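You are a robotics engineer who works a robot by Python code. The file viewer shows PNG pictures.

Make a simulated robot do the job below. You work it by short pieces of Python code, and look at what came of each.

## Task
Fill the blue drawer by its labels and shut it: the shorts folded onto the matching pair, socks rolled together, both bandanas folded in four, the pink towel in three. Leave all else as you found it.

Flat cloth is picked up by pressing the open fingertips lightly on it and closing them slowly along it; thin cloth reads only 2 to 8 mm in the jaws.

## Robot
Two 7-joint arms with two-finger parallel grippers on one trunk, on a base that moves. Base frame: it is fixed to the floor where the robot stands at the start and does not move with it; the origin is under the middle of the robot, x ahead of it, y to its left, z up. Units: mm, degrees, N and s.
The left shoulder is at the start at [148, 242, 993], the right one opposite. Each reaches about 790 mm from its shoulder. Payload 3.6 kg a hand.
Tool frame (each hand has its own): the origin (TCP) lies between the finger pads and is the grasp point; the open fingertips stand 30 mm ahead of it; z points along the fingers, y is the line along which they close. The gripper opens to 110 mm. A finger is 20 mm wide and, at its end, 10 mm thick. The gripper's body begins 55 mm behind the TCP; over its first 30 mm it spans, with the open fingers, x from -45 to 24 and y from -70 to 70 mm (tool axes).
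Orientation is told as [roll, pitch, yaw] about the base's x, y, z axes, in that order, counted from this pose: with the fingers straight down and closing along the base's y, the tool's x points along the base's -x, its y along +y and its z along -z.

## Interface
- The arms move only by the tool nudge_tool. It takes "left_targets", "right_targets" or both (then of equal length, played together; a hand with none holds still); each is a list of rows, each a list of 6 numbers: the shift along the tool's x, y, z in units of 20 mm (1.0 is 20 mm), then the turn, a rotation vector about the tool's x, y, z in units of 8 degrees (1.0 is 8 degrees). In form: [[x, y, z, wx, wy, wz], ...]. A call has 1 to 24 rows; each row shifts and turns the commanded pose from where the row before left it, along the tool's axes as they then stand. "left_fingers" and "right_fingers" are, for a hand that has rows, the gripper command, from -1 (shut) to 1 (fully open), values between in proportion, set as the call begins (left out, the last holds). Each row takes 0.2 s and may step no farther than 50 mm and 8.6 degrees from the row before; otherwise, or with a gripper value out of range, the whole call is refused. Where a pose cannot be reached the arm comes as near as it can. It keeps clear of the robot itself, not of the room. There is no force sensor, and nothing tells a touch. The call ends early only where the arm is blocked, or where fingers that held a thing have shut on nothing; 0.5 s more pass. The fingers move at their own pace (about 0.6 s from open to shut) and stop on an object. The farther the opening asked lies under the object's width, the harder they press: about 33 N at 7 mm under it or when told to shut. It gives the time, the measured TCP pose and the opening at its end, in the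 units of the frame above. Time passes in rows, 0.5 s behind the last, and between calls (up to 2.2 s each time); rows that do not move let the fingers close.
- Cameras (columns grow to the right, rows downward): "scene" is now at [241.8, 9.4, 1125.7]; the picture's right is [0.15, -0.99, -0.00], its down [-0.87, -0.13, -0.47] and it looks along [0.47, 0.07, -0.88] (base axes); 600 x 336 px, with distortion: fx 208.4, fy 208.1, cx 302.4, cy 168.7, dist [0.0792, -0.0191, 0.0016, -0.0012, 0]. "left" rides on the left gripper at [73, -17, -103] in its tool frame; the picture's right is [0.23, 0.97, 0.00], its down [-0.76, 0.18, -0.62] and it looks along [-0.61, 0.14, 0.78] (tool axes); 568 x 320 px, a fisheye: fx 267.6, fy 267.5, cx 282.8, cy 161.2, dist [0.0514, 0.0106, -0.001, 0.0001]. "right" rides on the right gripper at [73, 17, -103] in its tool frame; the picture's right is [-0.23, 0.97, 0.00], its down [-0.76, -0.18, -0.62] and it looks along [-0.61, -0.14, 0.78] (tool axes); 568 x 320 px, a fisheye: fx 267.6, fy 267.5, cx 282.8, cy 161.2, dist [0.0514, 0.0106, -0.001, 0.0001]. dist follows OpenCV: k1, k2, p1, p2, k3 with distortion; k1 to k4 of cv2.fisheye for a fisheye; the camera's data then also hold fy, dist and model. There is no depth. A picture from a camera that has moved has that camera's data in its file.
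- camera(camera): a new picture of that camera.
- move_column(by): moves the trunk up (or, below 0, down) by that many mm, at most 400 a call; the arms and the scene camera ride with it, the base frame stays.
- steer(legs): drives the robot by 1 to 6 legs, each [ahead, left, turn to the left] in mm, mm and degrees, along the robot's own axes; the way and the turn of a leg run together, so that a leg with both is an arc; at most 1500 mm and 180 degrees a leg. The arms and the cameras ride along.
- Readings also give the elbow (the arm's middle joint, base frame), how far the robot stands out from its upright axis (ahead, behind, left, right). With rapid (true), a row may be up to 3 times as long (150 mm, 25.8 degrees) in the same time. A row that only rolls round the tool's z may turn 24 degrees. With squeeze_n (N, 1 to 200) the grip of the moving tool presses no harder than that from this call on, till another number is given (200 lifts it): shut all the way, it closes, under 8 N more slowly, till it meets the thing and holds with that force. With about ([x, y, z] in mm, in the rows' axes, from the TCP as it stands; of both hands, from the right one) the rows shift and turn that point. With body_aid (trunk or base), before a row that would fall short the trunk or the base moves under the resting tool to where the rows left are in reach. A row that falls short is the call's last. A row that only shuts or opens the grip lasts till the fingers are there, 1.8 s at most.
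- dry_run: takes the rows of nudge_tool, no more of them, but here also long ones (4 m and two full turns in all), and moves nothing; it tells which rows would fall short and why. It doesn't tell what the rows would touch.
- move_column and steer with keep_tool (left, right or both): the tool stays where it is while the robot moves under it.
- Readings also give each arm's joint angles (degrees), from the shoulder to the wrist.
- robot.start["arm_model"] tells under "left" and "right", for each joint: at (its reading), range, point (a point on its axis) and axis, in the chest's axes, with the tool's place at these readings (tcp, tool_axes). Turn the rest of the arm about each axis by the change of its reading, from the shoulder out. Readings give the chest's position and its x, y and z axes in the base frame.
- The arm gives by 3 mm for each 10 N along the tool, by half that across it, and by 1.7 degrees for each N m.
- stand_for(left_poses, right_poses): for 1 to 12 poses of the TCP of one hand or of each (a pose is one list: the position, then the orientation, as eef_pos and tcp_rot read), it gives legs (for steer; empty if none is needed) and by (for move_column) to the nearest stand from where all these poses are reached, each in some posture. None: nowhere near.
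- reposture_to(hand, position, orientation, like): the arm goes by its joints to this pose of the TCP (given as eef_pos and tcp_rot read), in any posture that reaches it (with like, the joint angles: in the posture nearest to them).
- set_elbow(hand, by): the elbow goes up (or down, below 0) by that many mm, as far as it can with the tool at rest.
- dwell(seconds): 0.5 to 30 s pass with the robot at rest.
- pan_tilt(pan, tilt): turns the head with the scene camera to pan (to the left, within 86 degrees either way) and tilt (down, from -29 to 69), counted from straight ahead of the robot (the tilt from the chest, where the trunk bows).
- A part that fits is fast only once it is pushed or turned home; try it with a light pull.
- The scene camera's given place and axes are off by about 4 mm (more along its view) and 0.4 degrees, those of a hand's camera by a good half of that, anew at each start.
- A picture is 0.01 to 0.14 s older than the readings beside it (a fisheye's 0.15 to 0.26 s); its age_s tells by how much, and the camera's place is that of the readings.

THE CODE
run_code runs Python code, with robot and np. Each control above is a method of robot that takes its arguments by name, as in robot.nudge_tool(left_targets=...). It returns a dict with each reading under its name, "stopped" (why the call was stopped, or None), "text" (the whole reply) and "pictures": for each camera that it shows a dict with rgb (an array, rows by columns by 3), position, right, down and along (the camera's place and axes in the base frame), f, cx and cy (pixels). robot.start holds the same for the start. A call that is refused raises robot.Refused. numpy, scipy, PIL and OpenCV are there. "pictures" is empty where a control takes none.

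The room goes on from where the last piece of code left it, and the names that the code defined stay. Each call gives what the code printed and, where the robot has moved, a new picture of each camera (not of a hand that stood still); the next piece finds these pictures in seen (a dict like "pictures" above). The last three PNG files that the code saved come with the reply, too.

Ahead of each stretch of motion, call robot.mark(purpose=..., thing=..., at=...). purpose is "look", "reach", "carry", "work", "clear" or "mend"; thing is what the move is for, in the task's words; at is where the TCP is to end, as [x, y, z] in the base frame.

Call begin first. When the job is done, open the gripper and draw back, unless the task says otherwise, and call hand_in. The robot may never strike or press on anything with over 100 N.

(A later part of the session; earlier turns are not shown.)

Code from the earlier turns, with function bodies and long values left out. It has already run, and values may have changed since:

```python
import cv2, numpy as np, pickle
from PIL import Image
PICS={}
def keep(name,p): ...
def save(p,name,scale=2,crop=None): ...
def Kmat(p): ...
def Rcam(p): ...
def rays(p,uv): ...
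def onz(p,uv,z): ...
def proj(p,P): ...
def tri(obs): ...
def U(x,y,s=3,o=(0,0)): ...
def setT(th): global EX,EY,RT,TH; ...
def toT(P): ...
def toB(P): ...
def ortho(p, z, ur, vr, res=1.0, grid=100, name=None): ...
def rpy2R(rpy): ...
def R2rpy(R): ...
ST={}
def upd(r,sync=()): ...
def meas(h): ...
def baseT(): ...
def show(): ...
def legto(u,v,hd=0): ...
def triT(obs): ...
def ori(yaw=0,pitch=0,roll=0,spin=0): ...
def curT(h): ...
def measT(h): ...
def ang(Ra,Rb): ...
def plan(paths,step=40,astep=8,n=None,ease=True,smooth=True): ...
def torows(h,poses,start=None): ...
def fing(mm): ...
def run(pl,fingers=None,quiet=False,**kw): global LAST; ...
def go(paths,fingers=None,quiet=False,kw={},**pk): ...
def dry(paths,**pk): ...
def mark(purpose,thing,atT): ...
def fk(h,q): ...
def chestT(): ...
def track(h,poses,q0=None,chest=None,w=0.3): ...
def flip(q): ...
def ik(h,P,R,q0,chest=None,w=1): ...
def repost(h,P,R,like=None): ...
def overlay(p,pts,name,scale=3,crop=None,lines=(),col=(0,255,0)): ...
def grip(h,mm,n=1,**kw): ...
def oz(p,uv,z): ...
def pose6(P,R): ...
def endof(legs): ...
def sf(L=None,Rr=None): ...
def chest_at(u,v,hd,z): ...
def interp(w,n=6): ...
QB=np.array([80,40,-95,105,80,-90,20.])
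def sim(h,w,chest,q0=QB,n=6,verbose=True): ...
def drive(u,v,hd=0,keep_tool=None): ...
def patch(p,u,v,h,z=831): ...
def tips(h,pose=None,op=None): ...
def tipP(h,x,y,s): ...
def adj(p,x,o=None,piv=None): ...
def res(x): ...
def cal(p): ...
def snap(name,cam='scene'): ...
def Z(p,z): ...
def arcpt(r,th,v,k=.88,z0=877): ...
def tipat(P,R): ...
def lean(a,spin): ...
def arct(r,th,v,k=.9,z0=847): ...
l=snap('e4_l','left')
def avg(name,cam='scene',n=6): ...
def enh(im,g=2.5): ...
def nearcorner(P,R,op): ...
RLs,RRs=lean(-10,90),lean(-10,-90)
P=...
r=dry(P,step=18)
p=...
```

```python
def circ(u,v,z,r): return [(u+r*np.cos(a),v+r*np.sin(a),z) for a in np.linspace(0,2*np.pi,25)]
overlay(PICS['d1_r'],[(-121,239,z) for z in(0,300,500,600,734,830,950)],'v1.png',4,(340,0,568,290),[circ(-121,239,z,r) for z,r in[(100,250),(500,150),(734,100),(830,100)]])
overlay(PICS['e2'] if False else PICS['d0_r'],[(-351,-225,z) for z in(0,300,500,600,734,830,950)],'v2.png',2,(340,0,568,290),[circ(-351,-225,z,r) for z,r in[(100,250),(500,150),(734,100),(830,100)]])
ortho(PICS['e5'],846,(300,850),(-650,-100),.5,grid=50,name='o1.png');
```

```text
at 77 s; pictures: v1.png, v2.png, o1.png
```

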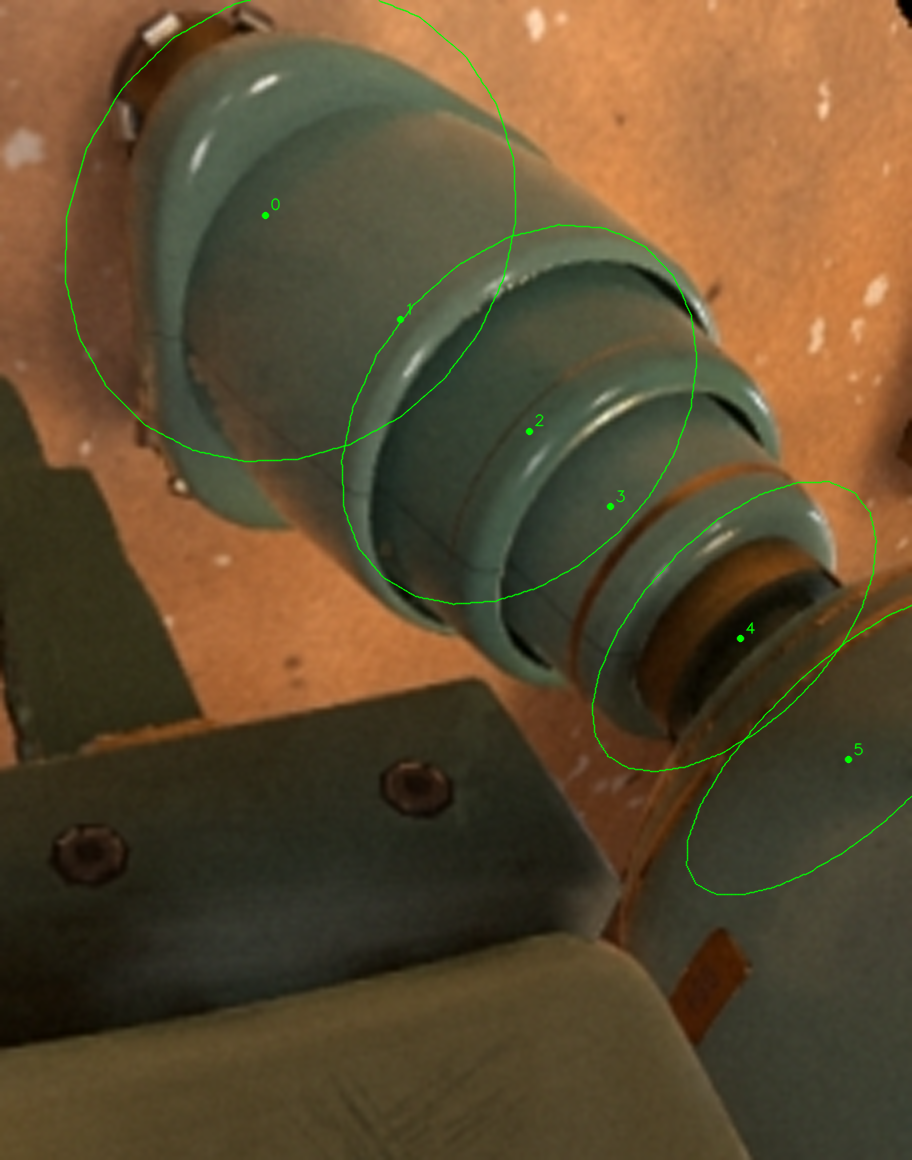

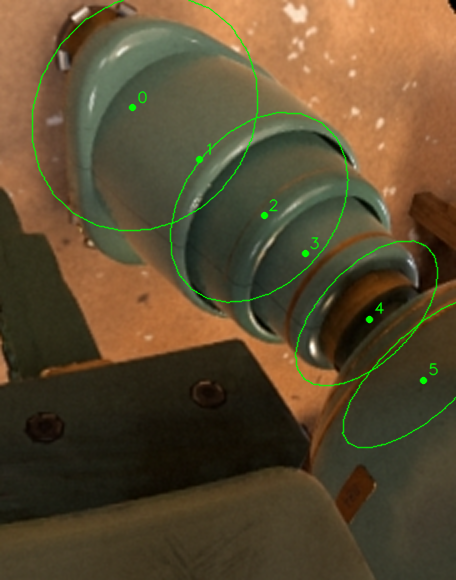

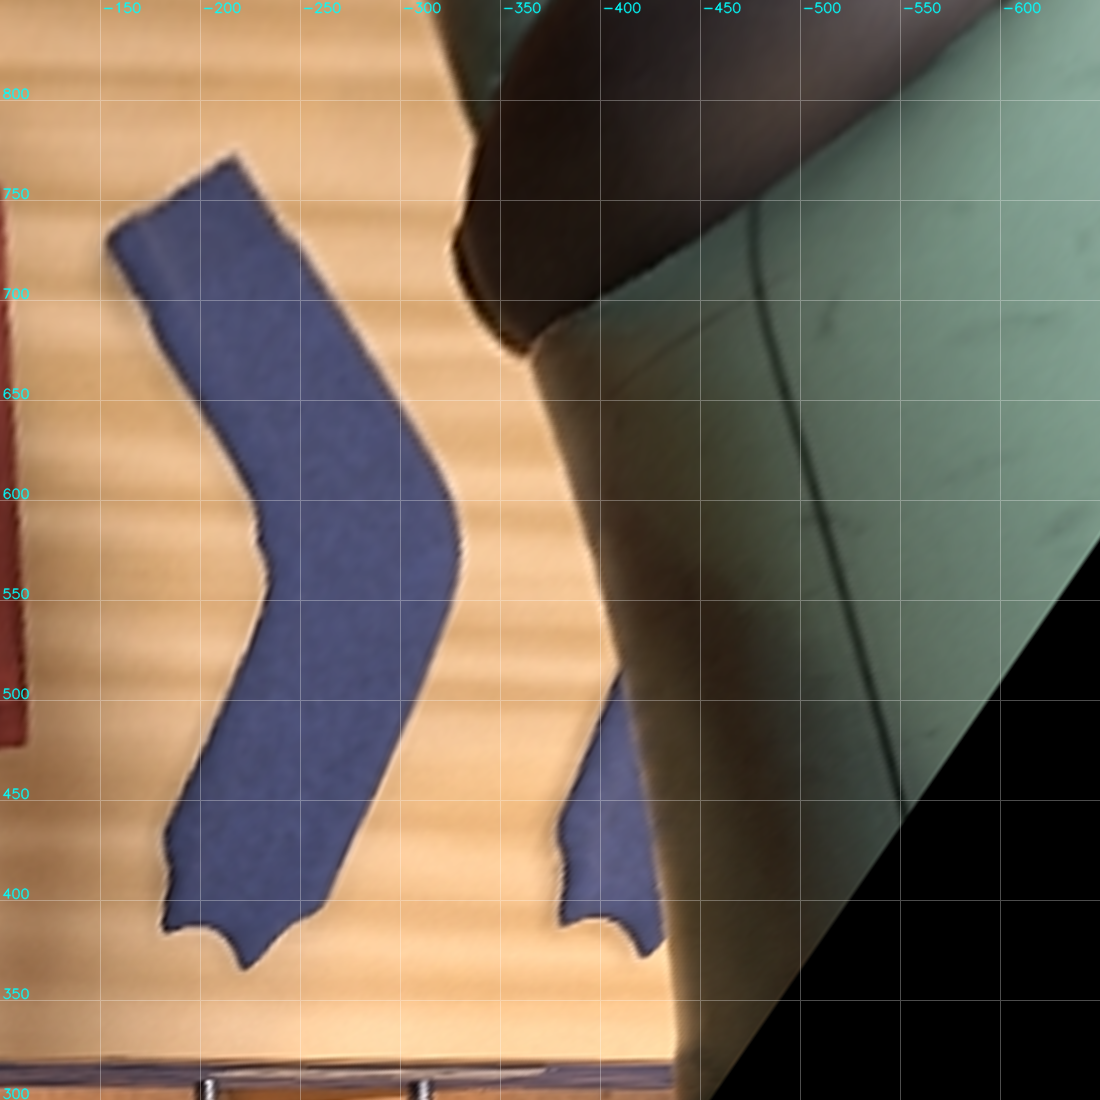

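```python
d=np.array([148-116.6,-420-111.8,0])
# closing along each sock end; left hand at the cuff (leg heading +35), right hand at the toe (foot heading -18)
RLc=ori(35,0,0,90); RRt=ori(-18,0,0,-90)
PLs=np.array([735,-392,960.]); PRs=np.array([425,-438,960.])
ch=chest_at(148,-420,0,1200)
sim('left',[(PLs,RLc),(Z(PLs,872),RLc),((730,-205,890),RLc)],ch)
sim('right',[(PRs,RRt),(Z(PRs,872),RRt),((420,-230,890),RRt)],ch)
P={'left':[((720,200,960),ori(15,0,0,90)),(PLs-d,RLc)],'right':[((560,-60,965),ori(-9,0,0,-90)),(PRs-d,RRt)]}
r=dry(P,step=45)
if 'every row' in r['text']:
    mark('reach','the socks',PRs)
    go(P,{'left':36,'right':36},step=45,quiet=True)
    drive(148,-420,0)
    p=snap('f1'); l=snap('f1_l','left'); r=snap('f1_r','right')
    ortho(p,844,(300,950),(-850,-100),.6,grid=50,name='o1.png')
    ortho(l,844,(600,850),(-550,-300),.4,grid=50,name='o2.png')
    ortho(r,844,(300,550),(-550,-300),.4,grid=50,name='o3.png');
```

```text
left [  87.    3.  -79.   54.  112. -113.   31.] err 0.0 0.0 elb [ 527. -191. 1146.]
    left [  78.   -0.  -78.   46.  100. -102.   22.] err 0.0 0.0 elb [ 514. -209. 1100.]
    left [  76.   29.  -74.   70.  105. -107.   17.] err 0.0 0.0 elb [ 487.  -50. 1100.]
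    right [ 100.   13. -102.  130.  113.  -96.   74.] err 0.0 0.0 elb [ 528. -703. 1203.]
    right [  84.   13. -107.  124.   97.  -97.   72.] err 0.0 0.0 elb [ 517. -707. 1117.]
    right [  77.  -21.  -97.   82.  105. -108.   69.] err 16.3 1.8 elb [ 478. -523. 1092.]
rows 13 every row is in reach
t 83.0 stopped None baseT [ 148.2 -417.4    0.4] chestT [ 198. -419. 1199.] bow 7.9 trunk [-312.0, 451.0] out [650.0, 300.0, 300.0, 360.0]
  left T [ 737.6 -390.7  960.4] cmd-meas [0. 0. 0.] z [-0. -0. -1.] y [ 0.82  0.57 -0.  ] open 35.6 elb [ 527. -193. 1163.] q [  91.    2.  -87.   52.  117. -107.   28.]
  right T [ 425.5 -437.7  960.6] cmd-meas [0. 0. 0.] z [ 0.  0. -1.] y [-0.95  0.3   0.  ] open 36.0 elb [ 524. -711. 1146.] q [  89.   15.  -93.  130.  116. -112.   80.]
at 83 s; pictures: scene, right, left, o1.png, o2.png, o3.png
```

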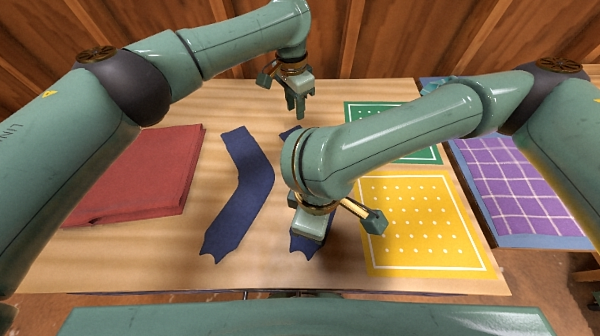

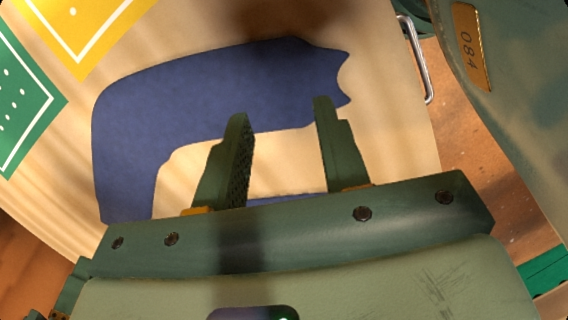

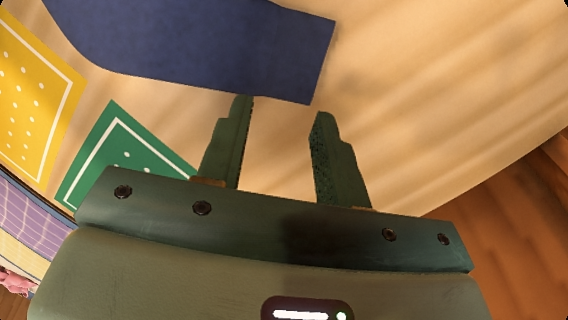

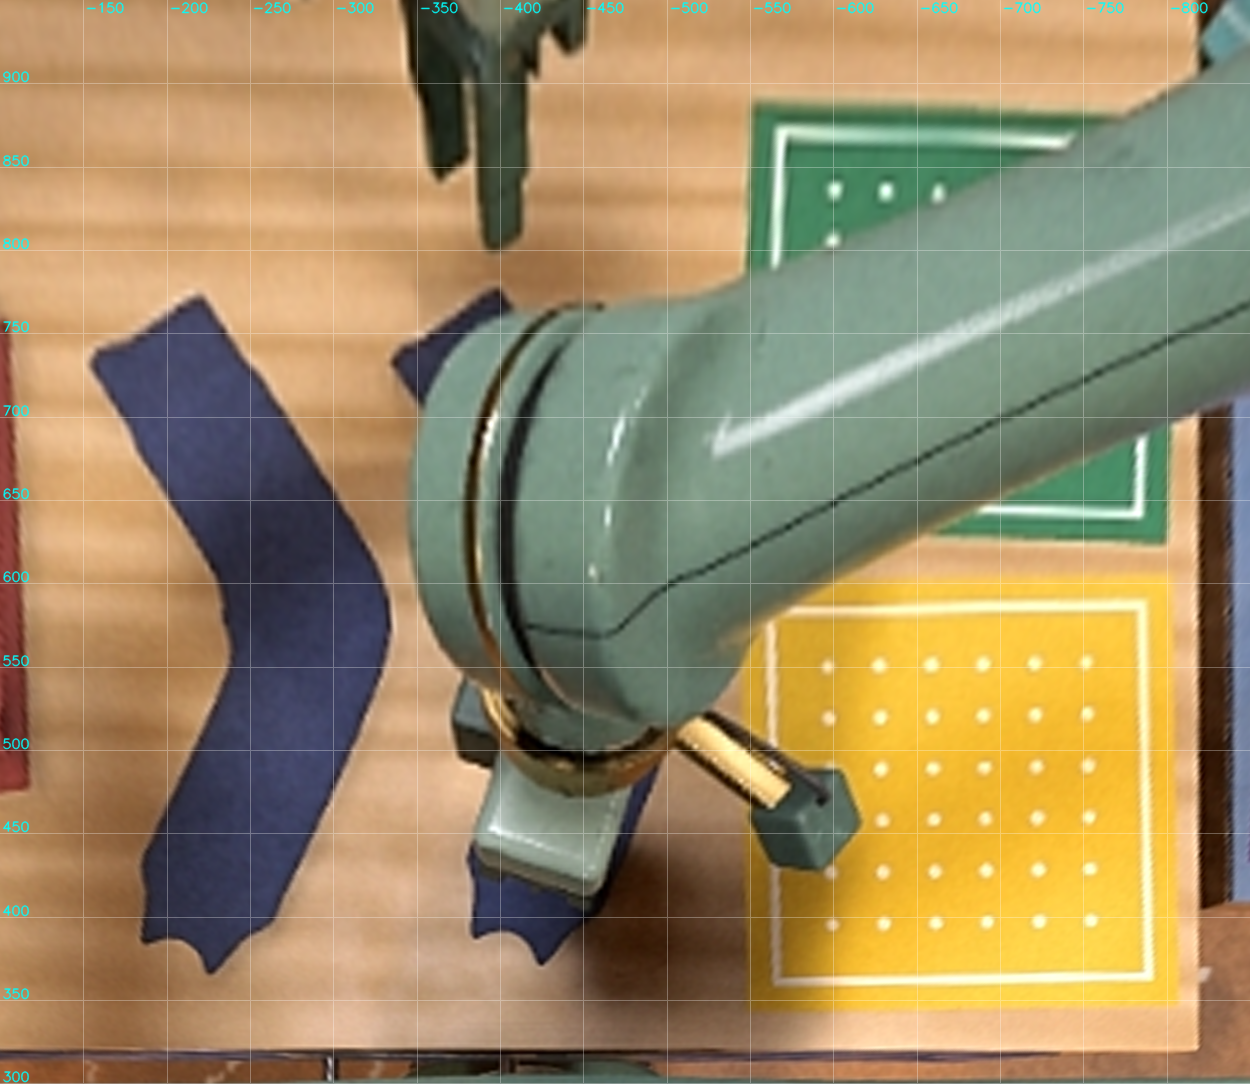

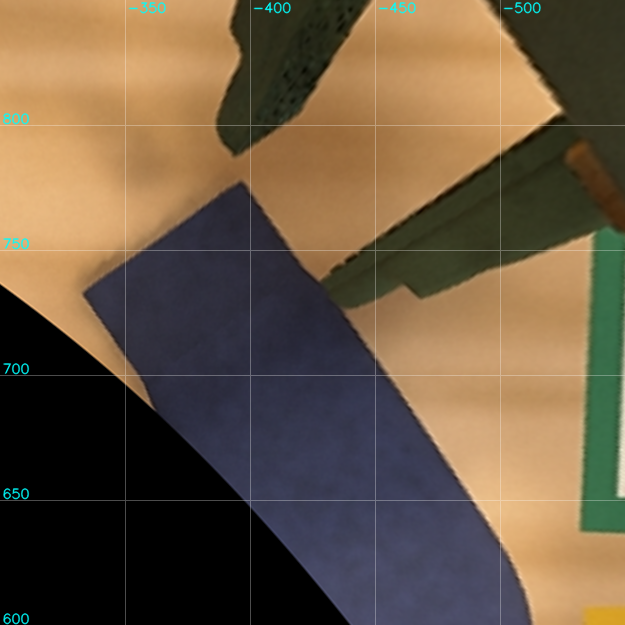

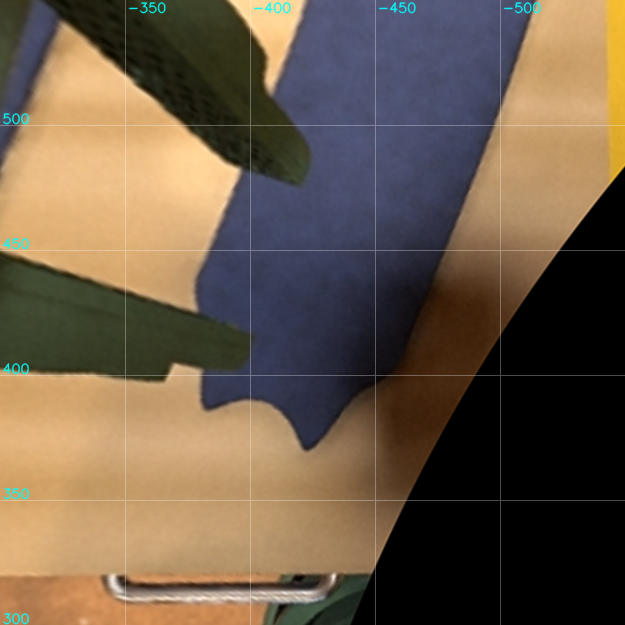

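```python
def hd(a): return np.array([np.cos(np.radians(a)),np.sin(np.radians(a)),0])
GL=np.array([730,-384,0.]); GR=np.array([427,-425,0.]); RLc=ori(36,0,0,90); RRt=ori(-20,0,0,-90)
TL=np.array([726,-203,0.])-14*hd(31); TR=np.array([424,-229,0.])+14*hd(-23)
dry({'left':[(Z(GL,872),RLc),(Z(GL,900),RLc),(Z(TL,900),ori(31,0,0,90)),(Z(TL,880),None)],'right':[(Z(GR,872),RRt),(Z(GR,900),RRt),(Z(TR,900),ori(-23,0,0,-90)),(Z(TR,880),None)]})
def lag(h): return float(measT(h)[0][2]-curT(h)[0][2])
def settle(hs,want=2.2,maxn=4):
    """after a descent: trim each hand's press on the table to about `want` mm of give"""
    for i in range(maxn):
        d={}
        for h in hs:
            g=lag(h); d[h]=0 if 1.4<=g<=3.6 else (g-want if g>3.6 else -3.0)
        print('lag',{h:round(lag(h),1) for h in hs},'z',{h:round(measT(h)[0][2],1) for h in hs})
        if not any(d.values()): return
        run({h:[(curT(h)[0]+[0,0,d[h]],curT(h)[1])] for h in hs},quiet=True)
mark('reach','the socks',Z(GR,873))
go({'left':[(Z(GL,895),RLc),(Z(GL,870),RLc)],'right':[(Z(GR,895),RRt),(Z(GR,873),RRt)]},step=25,quiet=True)
settle(('left','right')); show()
```

```text
rows 11 every row is in reach
lag {'left': 1.9, 'right': 2.1} z {'left': np.float64(871.9), 'right': np.float64(875.1)}
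t 84.5 stopped None baseT [ 148.2 -417.6    0.4] chestT [ 198. -419. 1199.] bow 7.8 trunk [-312.0, 451.0] out [640.0, 300.0, 300.0, 350.0]
  left T [ 730.5 -384.1  871.9] cmd-meas [-0.5  0.1 -1.9] z [ 0. -0. -1.] y [0.81 0.59 0.  ] open 35.6 elb [ 518. -194. 1115.] q [ 82.   2. -88.  49. 107. -97.  23.]
  right T [ 426.7 -425.5  875.1] cmd-meas [ 0.3  0.5 -2.1] z [-0.  0. -1.] y [-0.94  0.34  0.  ] open 36.0 elb [ 505. -705. 1075.] q [  76.   14.  -98.  123.  100. -110.   76.]
at 84 s; pictures: scene, right, left
```

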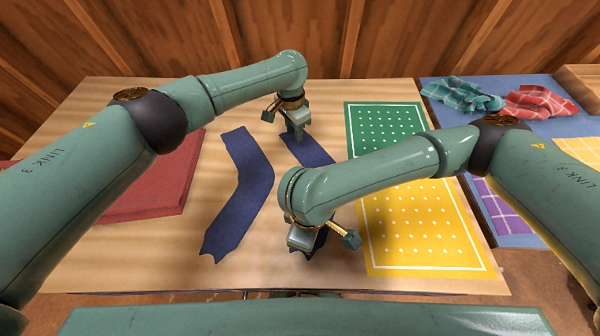

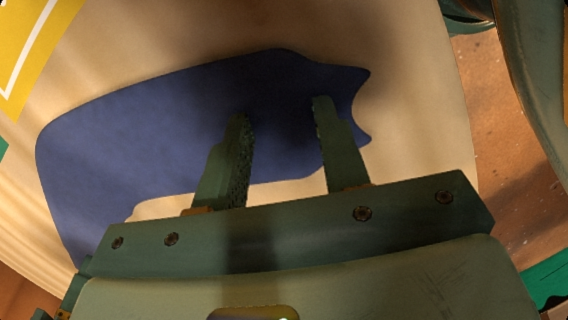

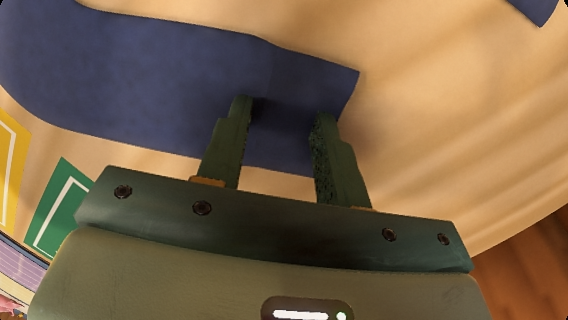

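```python
mark('work','the socks',curT('right')[0])
go({'left':[(curT('left')[0]-13*hd(36),None)],'right':[(curT('right')[0]+13*hd(-20),None)]},{'left':0,'right':0},n=6,ease=False,kw={'squeeze_n':7.5},quiet=True)
print(ST['left_opening'],ST['right_opening'],ST['time'])
if max(ST['left_opening'],ST['right_opening'])>16: grip(('left','right'),0)
print(ST['left_opening'],ST['right_opening'],ST['time'])
if min(ST['left_opening'],ST['right_opening'])>2:
    a,b=curT('left')[0],curT('right')[0]
    mark('carry','the socks',Z(TR,888))
    go({'left':[(Z(a,905)+[0,8,0],RLc),(Z(TL,915)+[0,-50,0],ori(32,0,0,90)),(Z(TL,886),ori(31,0,0,90))],'right':[(Z(b,908)+[0,8,0],RRt),(Z(TR,918)+[0,-50,0],ori(-22,0,0,-90)),(Z(TR,889),ori(-23,0,0,-90))]},{'left':0,'right':0},step=25,kw={'squeeze_n':25})
    p=snap('f2'); ortho(p,846,(300,850),(-550,-50),.6,grid=50,name='o1.png');
```

```text
5.4 3.2 86.7
5.4 3.2 86.7
t 89.4 stopped None baseT [ 148.1 -417.5    0.4] chestT [ 198. -419. 1199.] bow 7.9 trunk [-312.0, 451.0] out [630.0, 300.0, 450.0, 310.0]
  left T [ 714.  -210.8  885.5] cmd-meas [-0.   0.6  0.5] z [-0.  0. -1.] y [0.85 0.52 0.  ] open 4.0 elb [ 487.  -38. 1122.] q [ 82.  31. -86.  74. 108. -99.  15.]
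  right T [ 436.8 -234.9  889.2] cmd-meas [ 0.1  0.5 -0.2] z [ 0.    0.01 -1.  ] y [-0.92  0.39  0.  ] open 3.2 elb [ 480. -522. 1091.] q [  76.  -21.  -95.   82.  104. -109.   72.]
at 89 s; pictures: scene, right, left, o1.png
```

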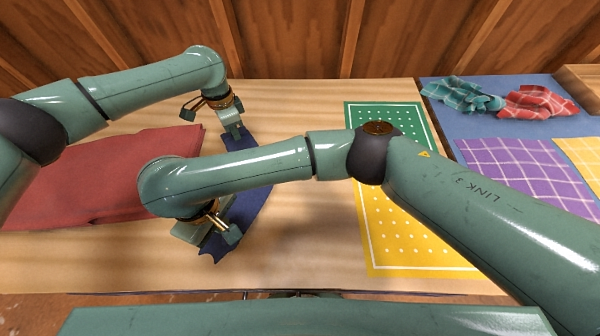

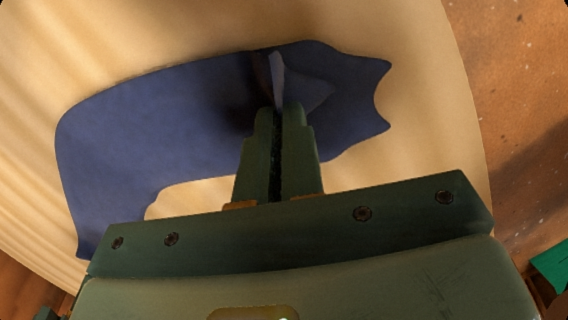

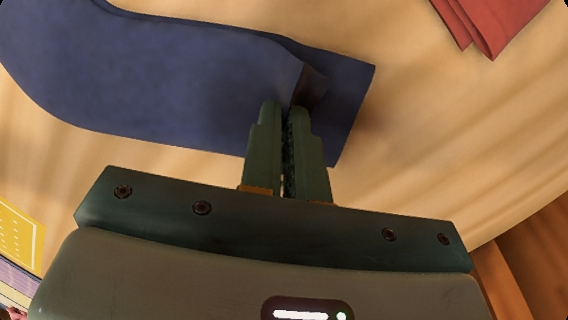

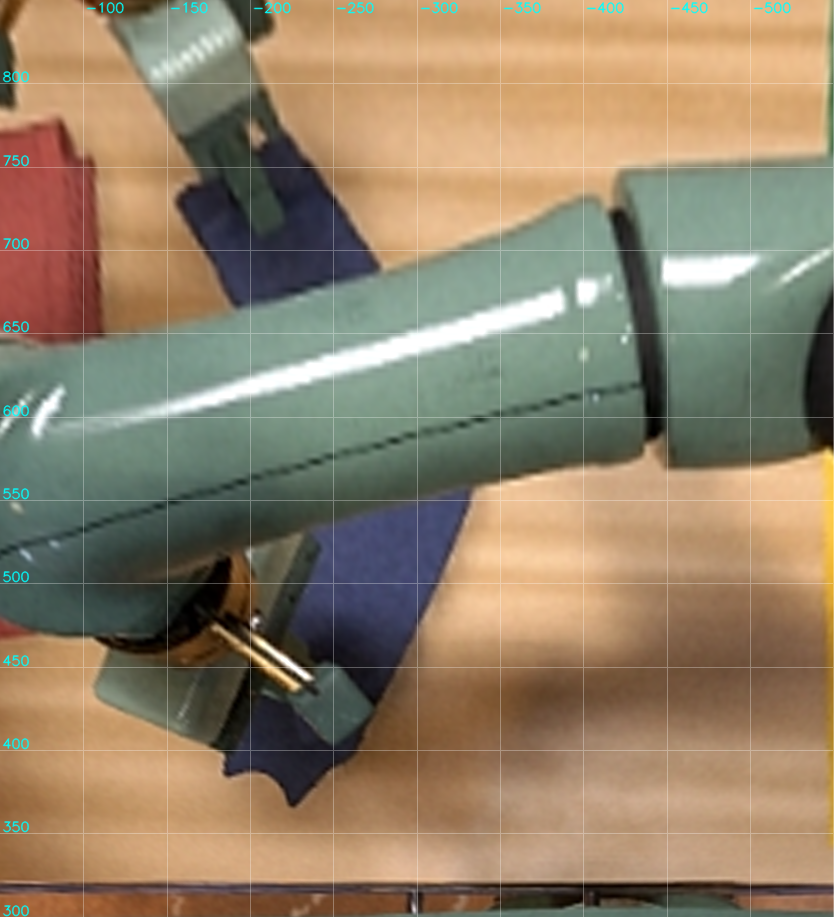

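```python
def lean2(head,a,spin): return ori(head,a,0,spin)
def maxlean(h,tip,head,ch,sgn,spin):
    w=[tipat(tip,lean2(head,sgn*a,spin)) for a in range(0,80,4)]
    q=ik(h,*w[0],QB,ch); 
    if q[1]>2: return None
    o=track(h,w,q[0],ch,w=1); best=0
    for a,b in zip(range(0,80,4),o):
        if b[1]>2 or b[2]>1: break
        best=a
    return best
for h,spin,vs in(('right',-90,(-50,-250)),('left',90,(-450,-250))):
  for z in(1200,1330):
    for ub in(0,100):
      for vb in vs:
        ch=chest_at(ub,vb,0,z)
        print(h,z,ub,vb,[(maxlean(h,t,he,ch,-1,spin),maxlean(h,t,he,ch,1,spin)) for t,he in(((420,-228,850),-23),((540,-275,850),0),((660,-245,850),30))])
```

```text
right 1200 0 -50 [(76, 48), (76, 28), (76, 0)]
right 1200 0 -250 [(68, 56), (76, 20), (None, None)]
right 1200 100 -50 [(16, 56), (76, 44), (76, 24)]
right 1200 100 -250 [(44, 68), (76, 44), (76, 8)]
right 1330 0 -50 [(76, 36), (76, 4), (None, None)]
right 1330 0 -250 [(76, 24), (None, None), (None, None)]
right 1330 100 -50 [(76, 60), (76, 28), (76, 0)]
right 1330 100 -250 [(76, 48), (76, 16), (None, None)]
left 1200 0 -450 [(76, 48), (76, 28), (76, 0)]
left 1200 0 -250 [(76, 44), (76, 12), (None, None)]
left 1200 100 -450 [(8, 52), (76, 44), (76, 28)]
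left 1200 100 -250 [(76, 48), (76, 40), (76, 16)]
left 1330 0 -450 [(76, 36), (76, 4), (None, None)]
left 1330 0 -250 [(76, 20), (None, None), (None, None)]
left 1330 100 -450 [(76, 56), (76, 28), (76, 0)]
left 1330 100 -250 [(76, 40), (76, 12), (None, None)]
at 89 s; pictures: none, as the robot has not moved
```

```python
a,b=curT('left')[0],curT('right')[0]
mark('clear','the socks',(478,-560,970))
go({'left':[(Z(a,877),None)],'right':[(Z(b,880),None)]},quiet=True)
go({'left':[(Z(a+13*hd(31),877),None)],'right':[(Z(b-15*hd(-23),880),None)]},{'left':40,'right':44},n=2,kw={'squeeze_n':200},quiet=True)
a,b=curT('left')[0],curT('right')[0]
go({'left':[(Z(a,925),None),((560,-90,1000),ori(0,0,0,90))],'right':[(Z(b,925)+[5,-10,0],None),((478,-560,970),lean2(-23,-8,-90))]},step=45,quiet=True)
drive(70,-100,0)
p=avg('g1'); r=snap('g1_r','right')
Image.fromarray(enh(ortho(p,846,(330,830),(-450,-100),.5,grid=50),1.8)).save('o1.png'); Image.fromarray(enh(ortho(r,846,(330,630),(-400,-130),.35,grid=50),1.8)).save('o2.png')
```

```text
t 96.8 stopped None baseT [  70.5 -103.2   -0.4] chestT [ 121. -105. 1199.] bow 7.9 trunk [-313.0, 451.0] out [470.0, 300.0, 590.0, 480.0]
  left T [ 485.   220.7 1000.1] cmd-meas [0. 0. 0.] z [-0.  0. -1.] y [ 1.   -0.01 -0.  ] open 40.0 elb [ 275.  420. 1180.] q [  89.   70.  -81.  119.  125. -113.   -4.]
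  right T [ 398.9 -248.6  969. ] cmd-meas [0. 0. 0.] z [ 0.12 -0.05 -0.99] y [-0.91  0.39 -0.13] open 44.3 elb [ 391. -528. 1157.] q [  89.   40.  -90.  140.  114. -117.   71.]
at 97 s; pictures: scene, right, left, o1.png, o2.png
```

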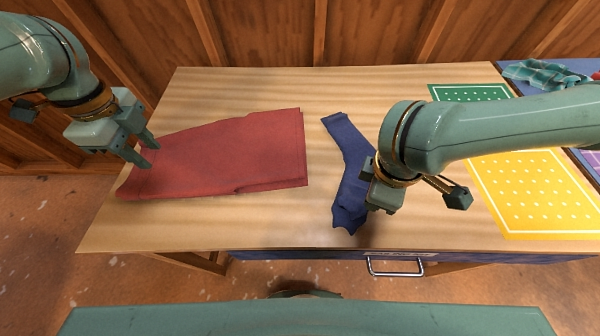

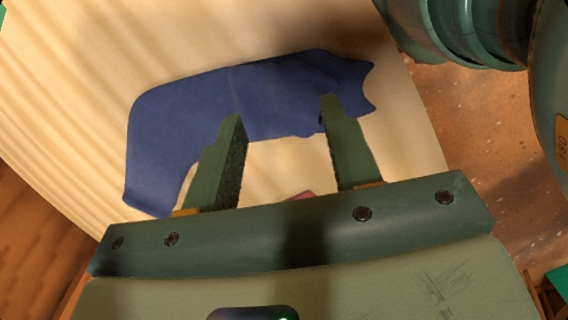

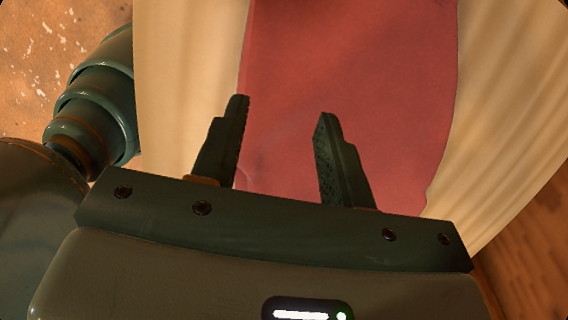

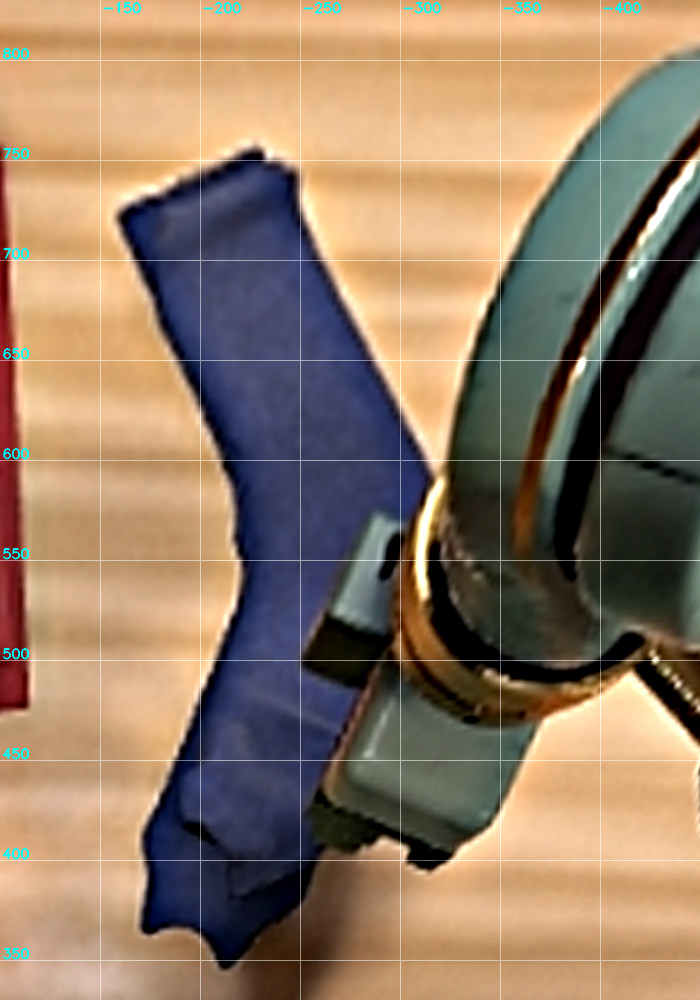

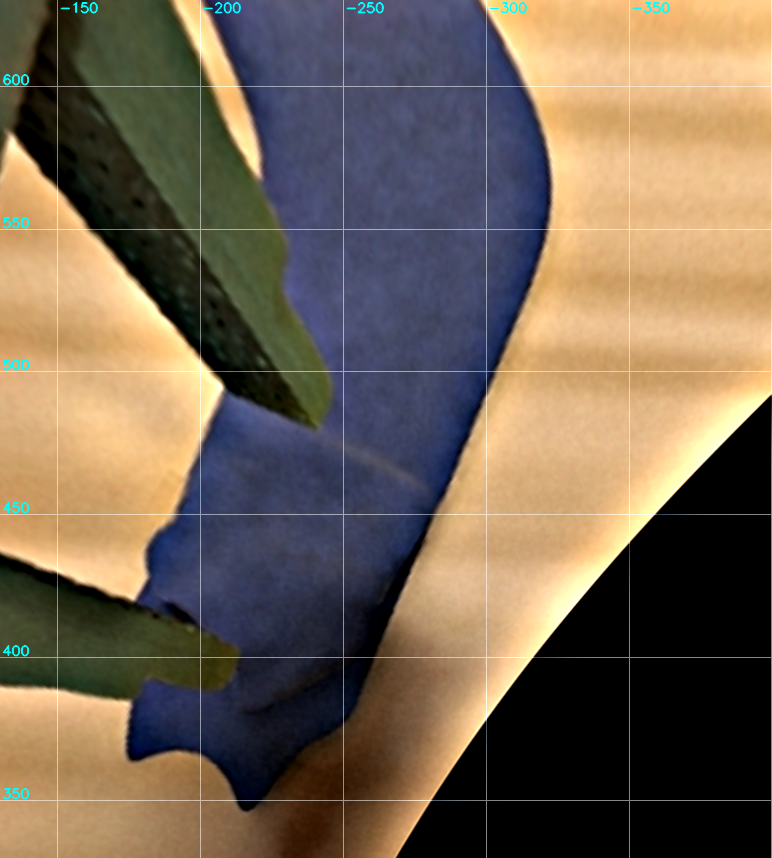

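```python
HE=-23; Rv=lean2(HE,0,-90)
C=np.array([379,-212,0.])
mark('reach','the socks',Z(C,873))
go({'right':[(Z(C,895),Rv),(Z(C,873),Rv)]},{'right':30},step=28,quiet=True)
settle(('right',))
mark('work','the socks',Z(C+65*hd(HE),885))
grip('right',0,squeeze_n=7.5,quiet=True); print(ST['right_opening'],ST['time'])
```

```text
lag {'right': 4.9} z {'right': np.float64(877.9)}
lag {'right': 2.8} z {'right': np.float64(878.5)}
0.0 101.0
at 101 s; pictures: scene, right
```

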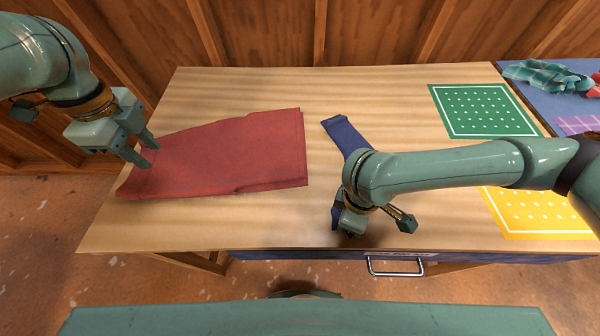

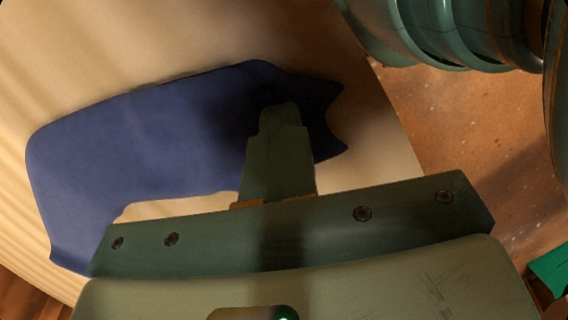

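```python
r=snap('g2_r','right'); Image.fromarray(enh(ortho(r,847,(300,600),(-380,-110),.35,grid=50),2.5)).save('o2.png')
im=(np.clip((r['rgb']/255.)**.55,0,1)*255).astype(np.uint8); save(im,'v1.png',5,(170,40,400,220))
```

```text
at 101 s; pictures: o2.png, v1.png
```

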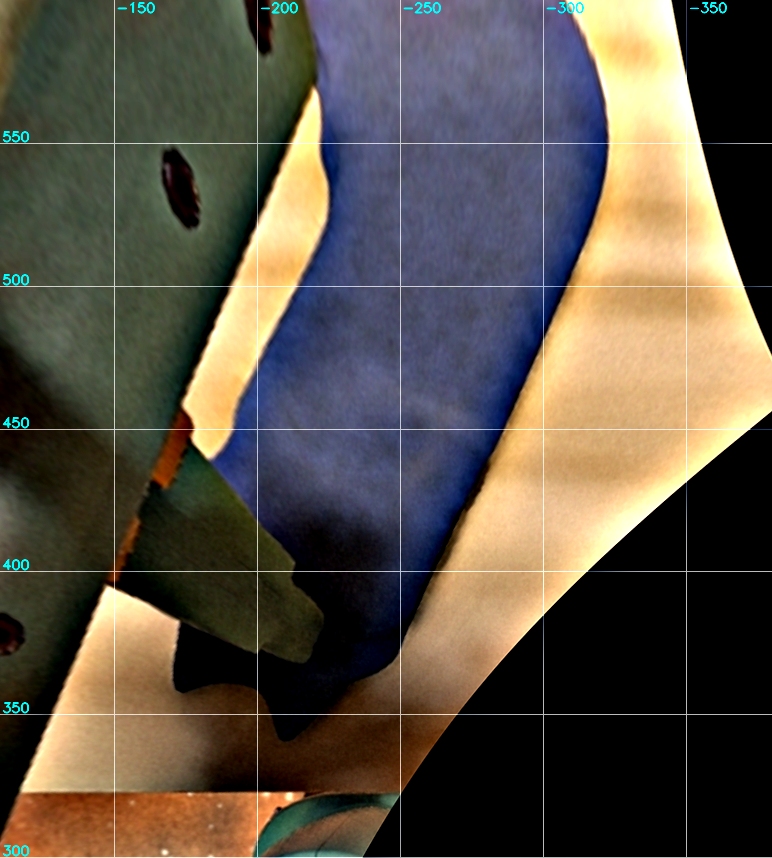

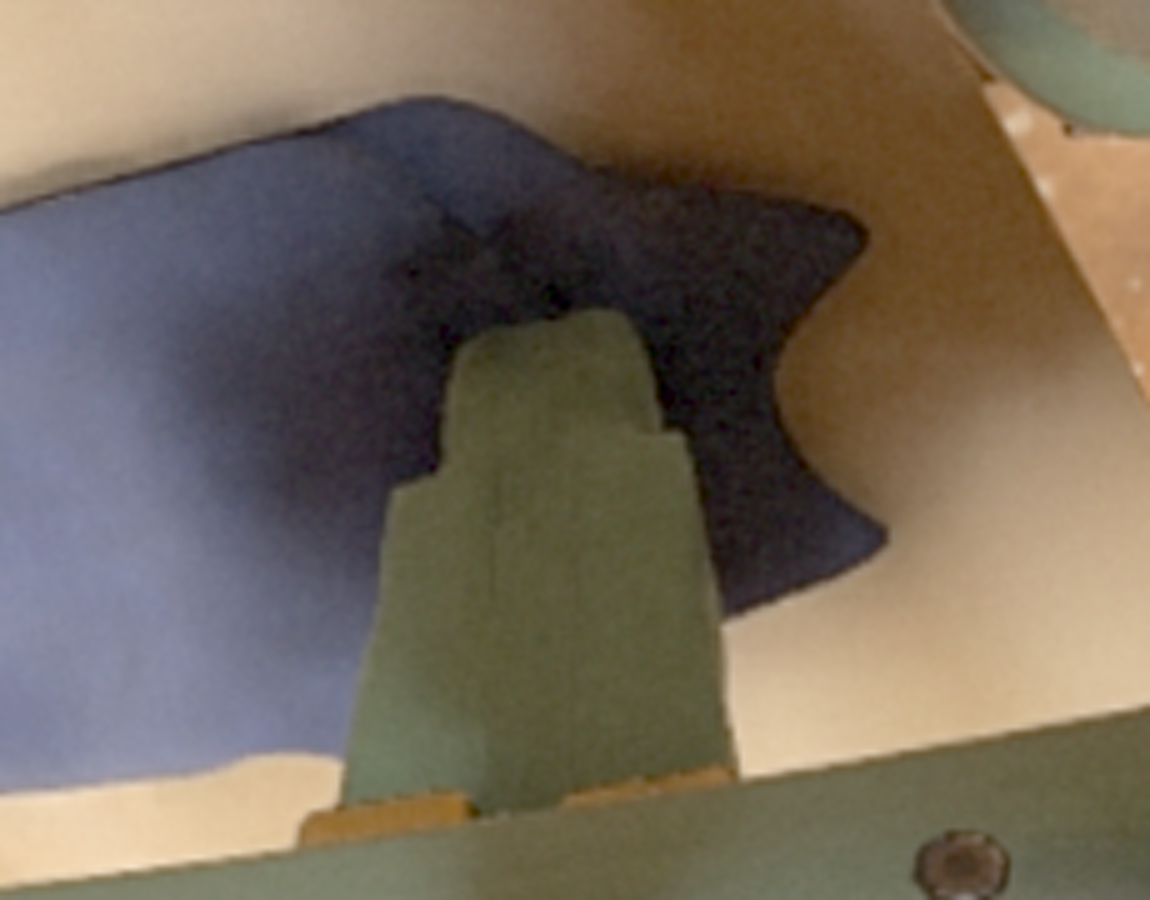

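```python
def nearc(P,head,a,op,spin=-90):
    R=lean2(head,a,spin); s=-np.sign(R[:,1]@hd(head))
    return (np.array(P,float)-30*R[:,2]-s*op/2*R[:,1],R)
N=np.array([362,-201,0.])
mark('mend','the socks',nearc(Z(N,843),HE,-7,46)[0])
go({'right':[(curT('right')[0]+[0,0,14],None)]},quiet=True,kw={'squeeze_n':200})
go({'right':[nearc(Z(N,860),HE,-7,46)]},{'right':46},n=2,quiet=True)
go({'right':[nearc(Z(N,843),HE,-7,46)]},n=2,quiet=True)
settle(('right',),want=3)
p0,R_=curT('right')
go({'right':[(p0+[0,0,-1.5],lean2(HE,-10,-90))]},{'right':0},n=6,ease=False,kw={'squeeze_n':7.5})
```

```text
lag {'right': 2.1} z {'right': np.float64(877.7)}
t 105.8 stopped None baseT [  70.5 -103.2   -0.4] chestT [ 120. -104. 1199.] bow 7.8 trunk [-313.0, 451.0] out [470.0, 300.0, 590.0, 440.0]
  left T [484.6 221.5 999.9] cmd-meas [ 0.4 -0.8  0.2] z [-0. -0. -1.] y [ 1.   -0.01 -0.  ] open 40.0 elb [ 275.  420. 1180.] q [  89.   70.  -81.  119.  125. -113.   -4.]
  right T [ 379.1 -207.7  877. ] cmd-meas [ 0.6 -0.8 -2.9] z [ 0.16 -0.07 -0.99] y [-0.91  0.38 -0.17] open 23.0 elb [ 398. -480. 1083.] q [  75.   30.  -99.  134.   93. -117.   77.]
at 106 s; pictures: scene, right
```

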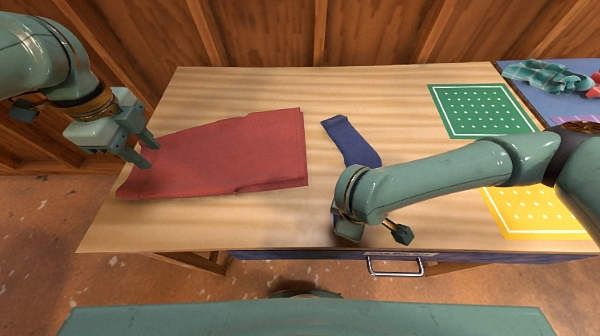

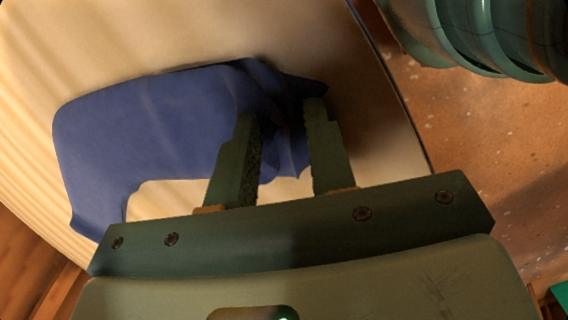

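```python
mark('work','the socks',curT('right')[0])
grip('right',0,squeeze_n=25)
def bright(p,name,s=5,crop=(150,30,420,220),g=.55):
    im=(np.clip((p['rgb']/255.)**g,0,1)*255).astype(np.uint8); save(im,name,s,crop)
bright(snap('g3_r','right'),'v1.png',4)
```

```text
t 106.7 stopped None baseT [  70.5 -103.2   -0.4] chestT [ 120. -104. 1199.] bow 7.9 trunk [-313.0, 451.0] out [470.0, 300.0, 590.0, 440.0]
  left T [ 484.8  221.3 1000. ] cmd-meas [ 0.2 -0.5  0.1] z [-0. -0. -1.] y [ 1.   -0.01 -0.  ] open 40.0 elb [ 275.  420. 1180.] q [  89.   70.  -81.  119.  125. -113.   -4.]
  right T [ 380.5 -208.1  876.8] cmd-meas [-0.9 -0.3 -2.7] z [ 0.17 -0.07 -0.98] y [-0.9   0.39 -0.18] open 5.8 elb [ 398. -480. 1083.] q [  75.   30.  -99.  134.   92. -117.   77.]
at 107 s; pictures: scene, right, v1.png
```

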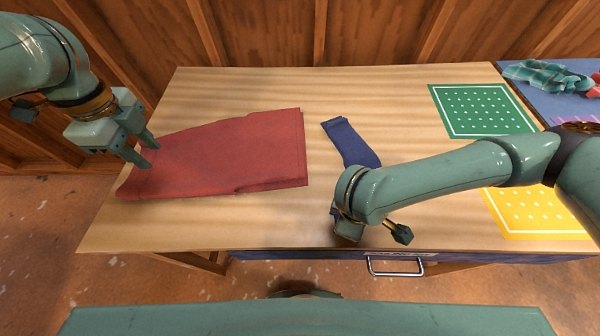

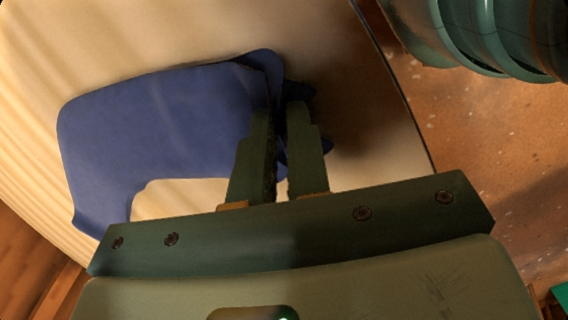

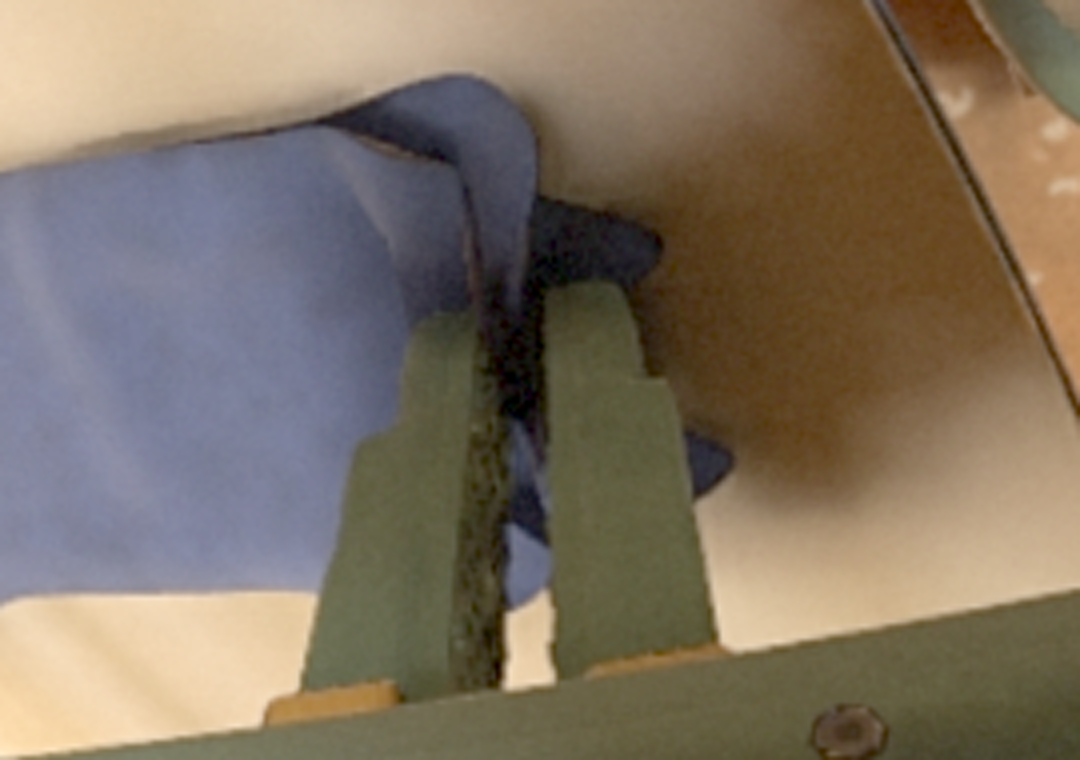

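```python
def tipnow(h):
    p,R=curT(h); return p+30*R[:,2]
def flip_path(J,head,adv,hmax,zend,a0,a1,dhead=0,shift=(0,0,0)):
    W=[]
    for f,hz in((.2,.7),(.5,1.),(.8,.8),(1.,None)):
        z=zend if hz is None else (J[2]+(hmax-J[2])*hz if f<=.5 else zend+(hmax-zend)*hz)
        s=adv*(1-np.cos(np.pi*f))/2
        W.append(tipat(Z(J+s*hd(head)+np.array(shift)*f,z),lean2(head+dhead*f,a0+(a1-a0)*f,-90)))
    return W
J=tipnow('right'); print(J)
W=flip_path(J,HE,52,875,862,-10,46)
r=dry({'right':W},astep=7)
if 'every row' in r['text']:
    mark('work','the socks',W[-1][0])
    go({'right':W},astep=7)
    bright(snap('g4_r','right'),'v1.png',4,(150,30,450,220))
```

```text
[ 384.444 -210.527  844.535]
rows 9 every row is in reach
t 108.8 stopped None baseT [  70.5 -103.2   -0.4] chestT [ 120. -104. 1199.] bow 7.9 trunk [-313.0, 451.0] out [560.0, 300.0, 590.0, 460.0]
  left T [ 485.1  221.2 1000. ] cmd-meas [-0.  -0.4  0.1] z [-0. -0. -1.] y [ 1.   -0.01 -0.  ] open 40.0 elb [ 275.  420. 1180.] q [  89.   70.  -81.  119.  125. -113.   -4.]
  right T [ 452.5 -239.7  883.1] cmd-meas [-0.3  0.4 -0.3] z [-0.66  0.29 -0.69] y [-0.64  0.27  0.72] open 4.7 elb [ 383. -500. 1076.] q [  71.   35.  -83.   86.  150. -114.   20.]
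at 109 s; pictures: scene, right, v1.png
```

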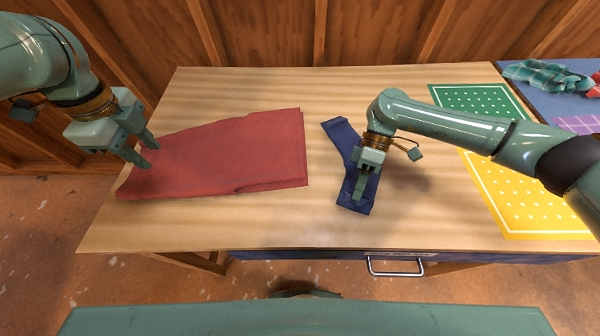

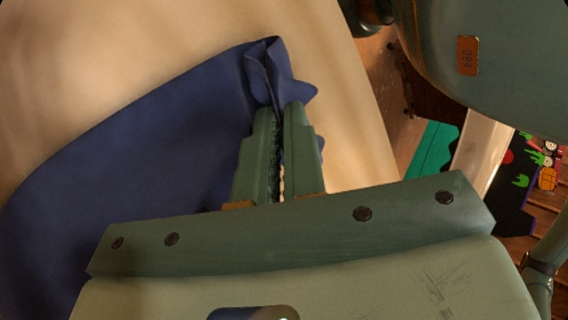

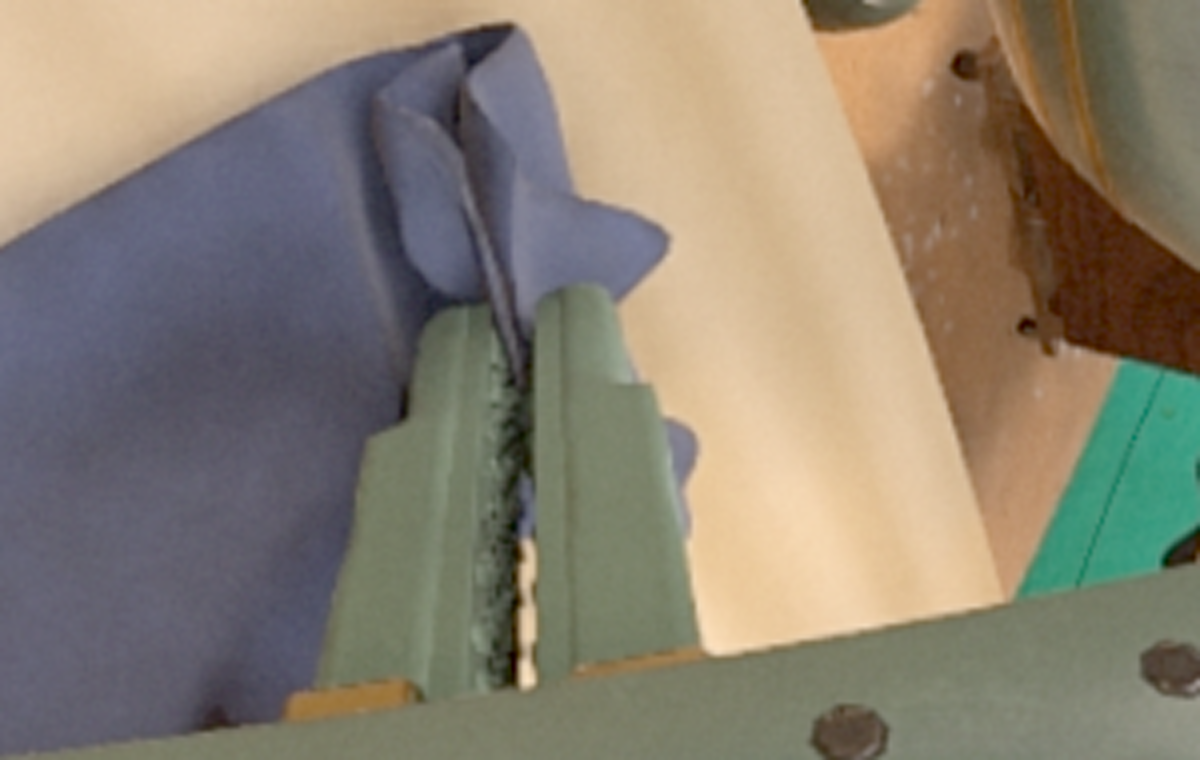

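```python
def release_roll(head,a,nxt,op=16,fwd=38,op2=50):
    J=tipnow('right'); 
    W=[tipat(J+[0,0,1],lean2(head,a,-90)),tipat(J+fwd*.5*hd(head)+[0,0,2],lean2(head,a,-90)),tipat(J+fwd*hd(head)+[0,0,6],lean2(head,a-4,-90))]
    run({'right':W},{'right':op},quiet=True,squeeze_n=200)
    go({'right':[tipat(J+fwd*hd(head)+[0,0,40],lean2(head,a-22,-90)),nxt]},{'right':op2},astep=8)
def view_roll(name,z=852,ur=(330,650),vr=(-380,-130)):
    p=avg(name,n=3); r=snap(name+'_r','right')
    a=enh(ortho(p,z,ur,vr,.4,grid=25),1.8); b=ortho(r,z,ur,vr,.4,grid=25); b=(np.clip((b/255.)**.6,0,1)*255).astype(np.uint8)
    Image.fromarray(np.concatenate([a,b],1)).save('o1.png'); bright(r,'v1.png',3,(100,0,500,230))
mark('clear','the socks',(400,-235,935))
release_roll(HE,46,tipat((410,-240,915),lean2(HE,-10,-90)))
view_roll('g5')
```

```text
t 112.5 stopped None baseT [  70.5 -103.2   -0.4] chestT [ 121. -104. 1199.] bow 7.9 trunk [-313.0, 451.0] out [470.0, 300.0, 590.0, 470.0]
  left T [485.1 221.1 999.8] cmd-meas [-0.1 -0.4  0.3] z [-0. -0. -1.] y [ 1.   -0.01 -0.  ] open 40.0 elb [ 275.  420. 1180.] q [  89.   70.  -81.  119.  125. -113.   -4.]
  right T [ 405.1 -237.9  944. ] cmd-meas [ 0.1 -0.   0.5] z [ 0.16 -0.07 -0.98] y [-0.91  0.39 -0.18] open 50.4 elb [ 399. -512. 1144.] q [  87.   37.  -94.  138.  106. -116.   72.]
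at 112 s; pictures: scene, right, o1.png, v1.png
```

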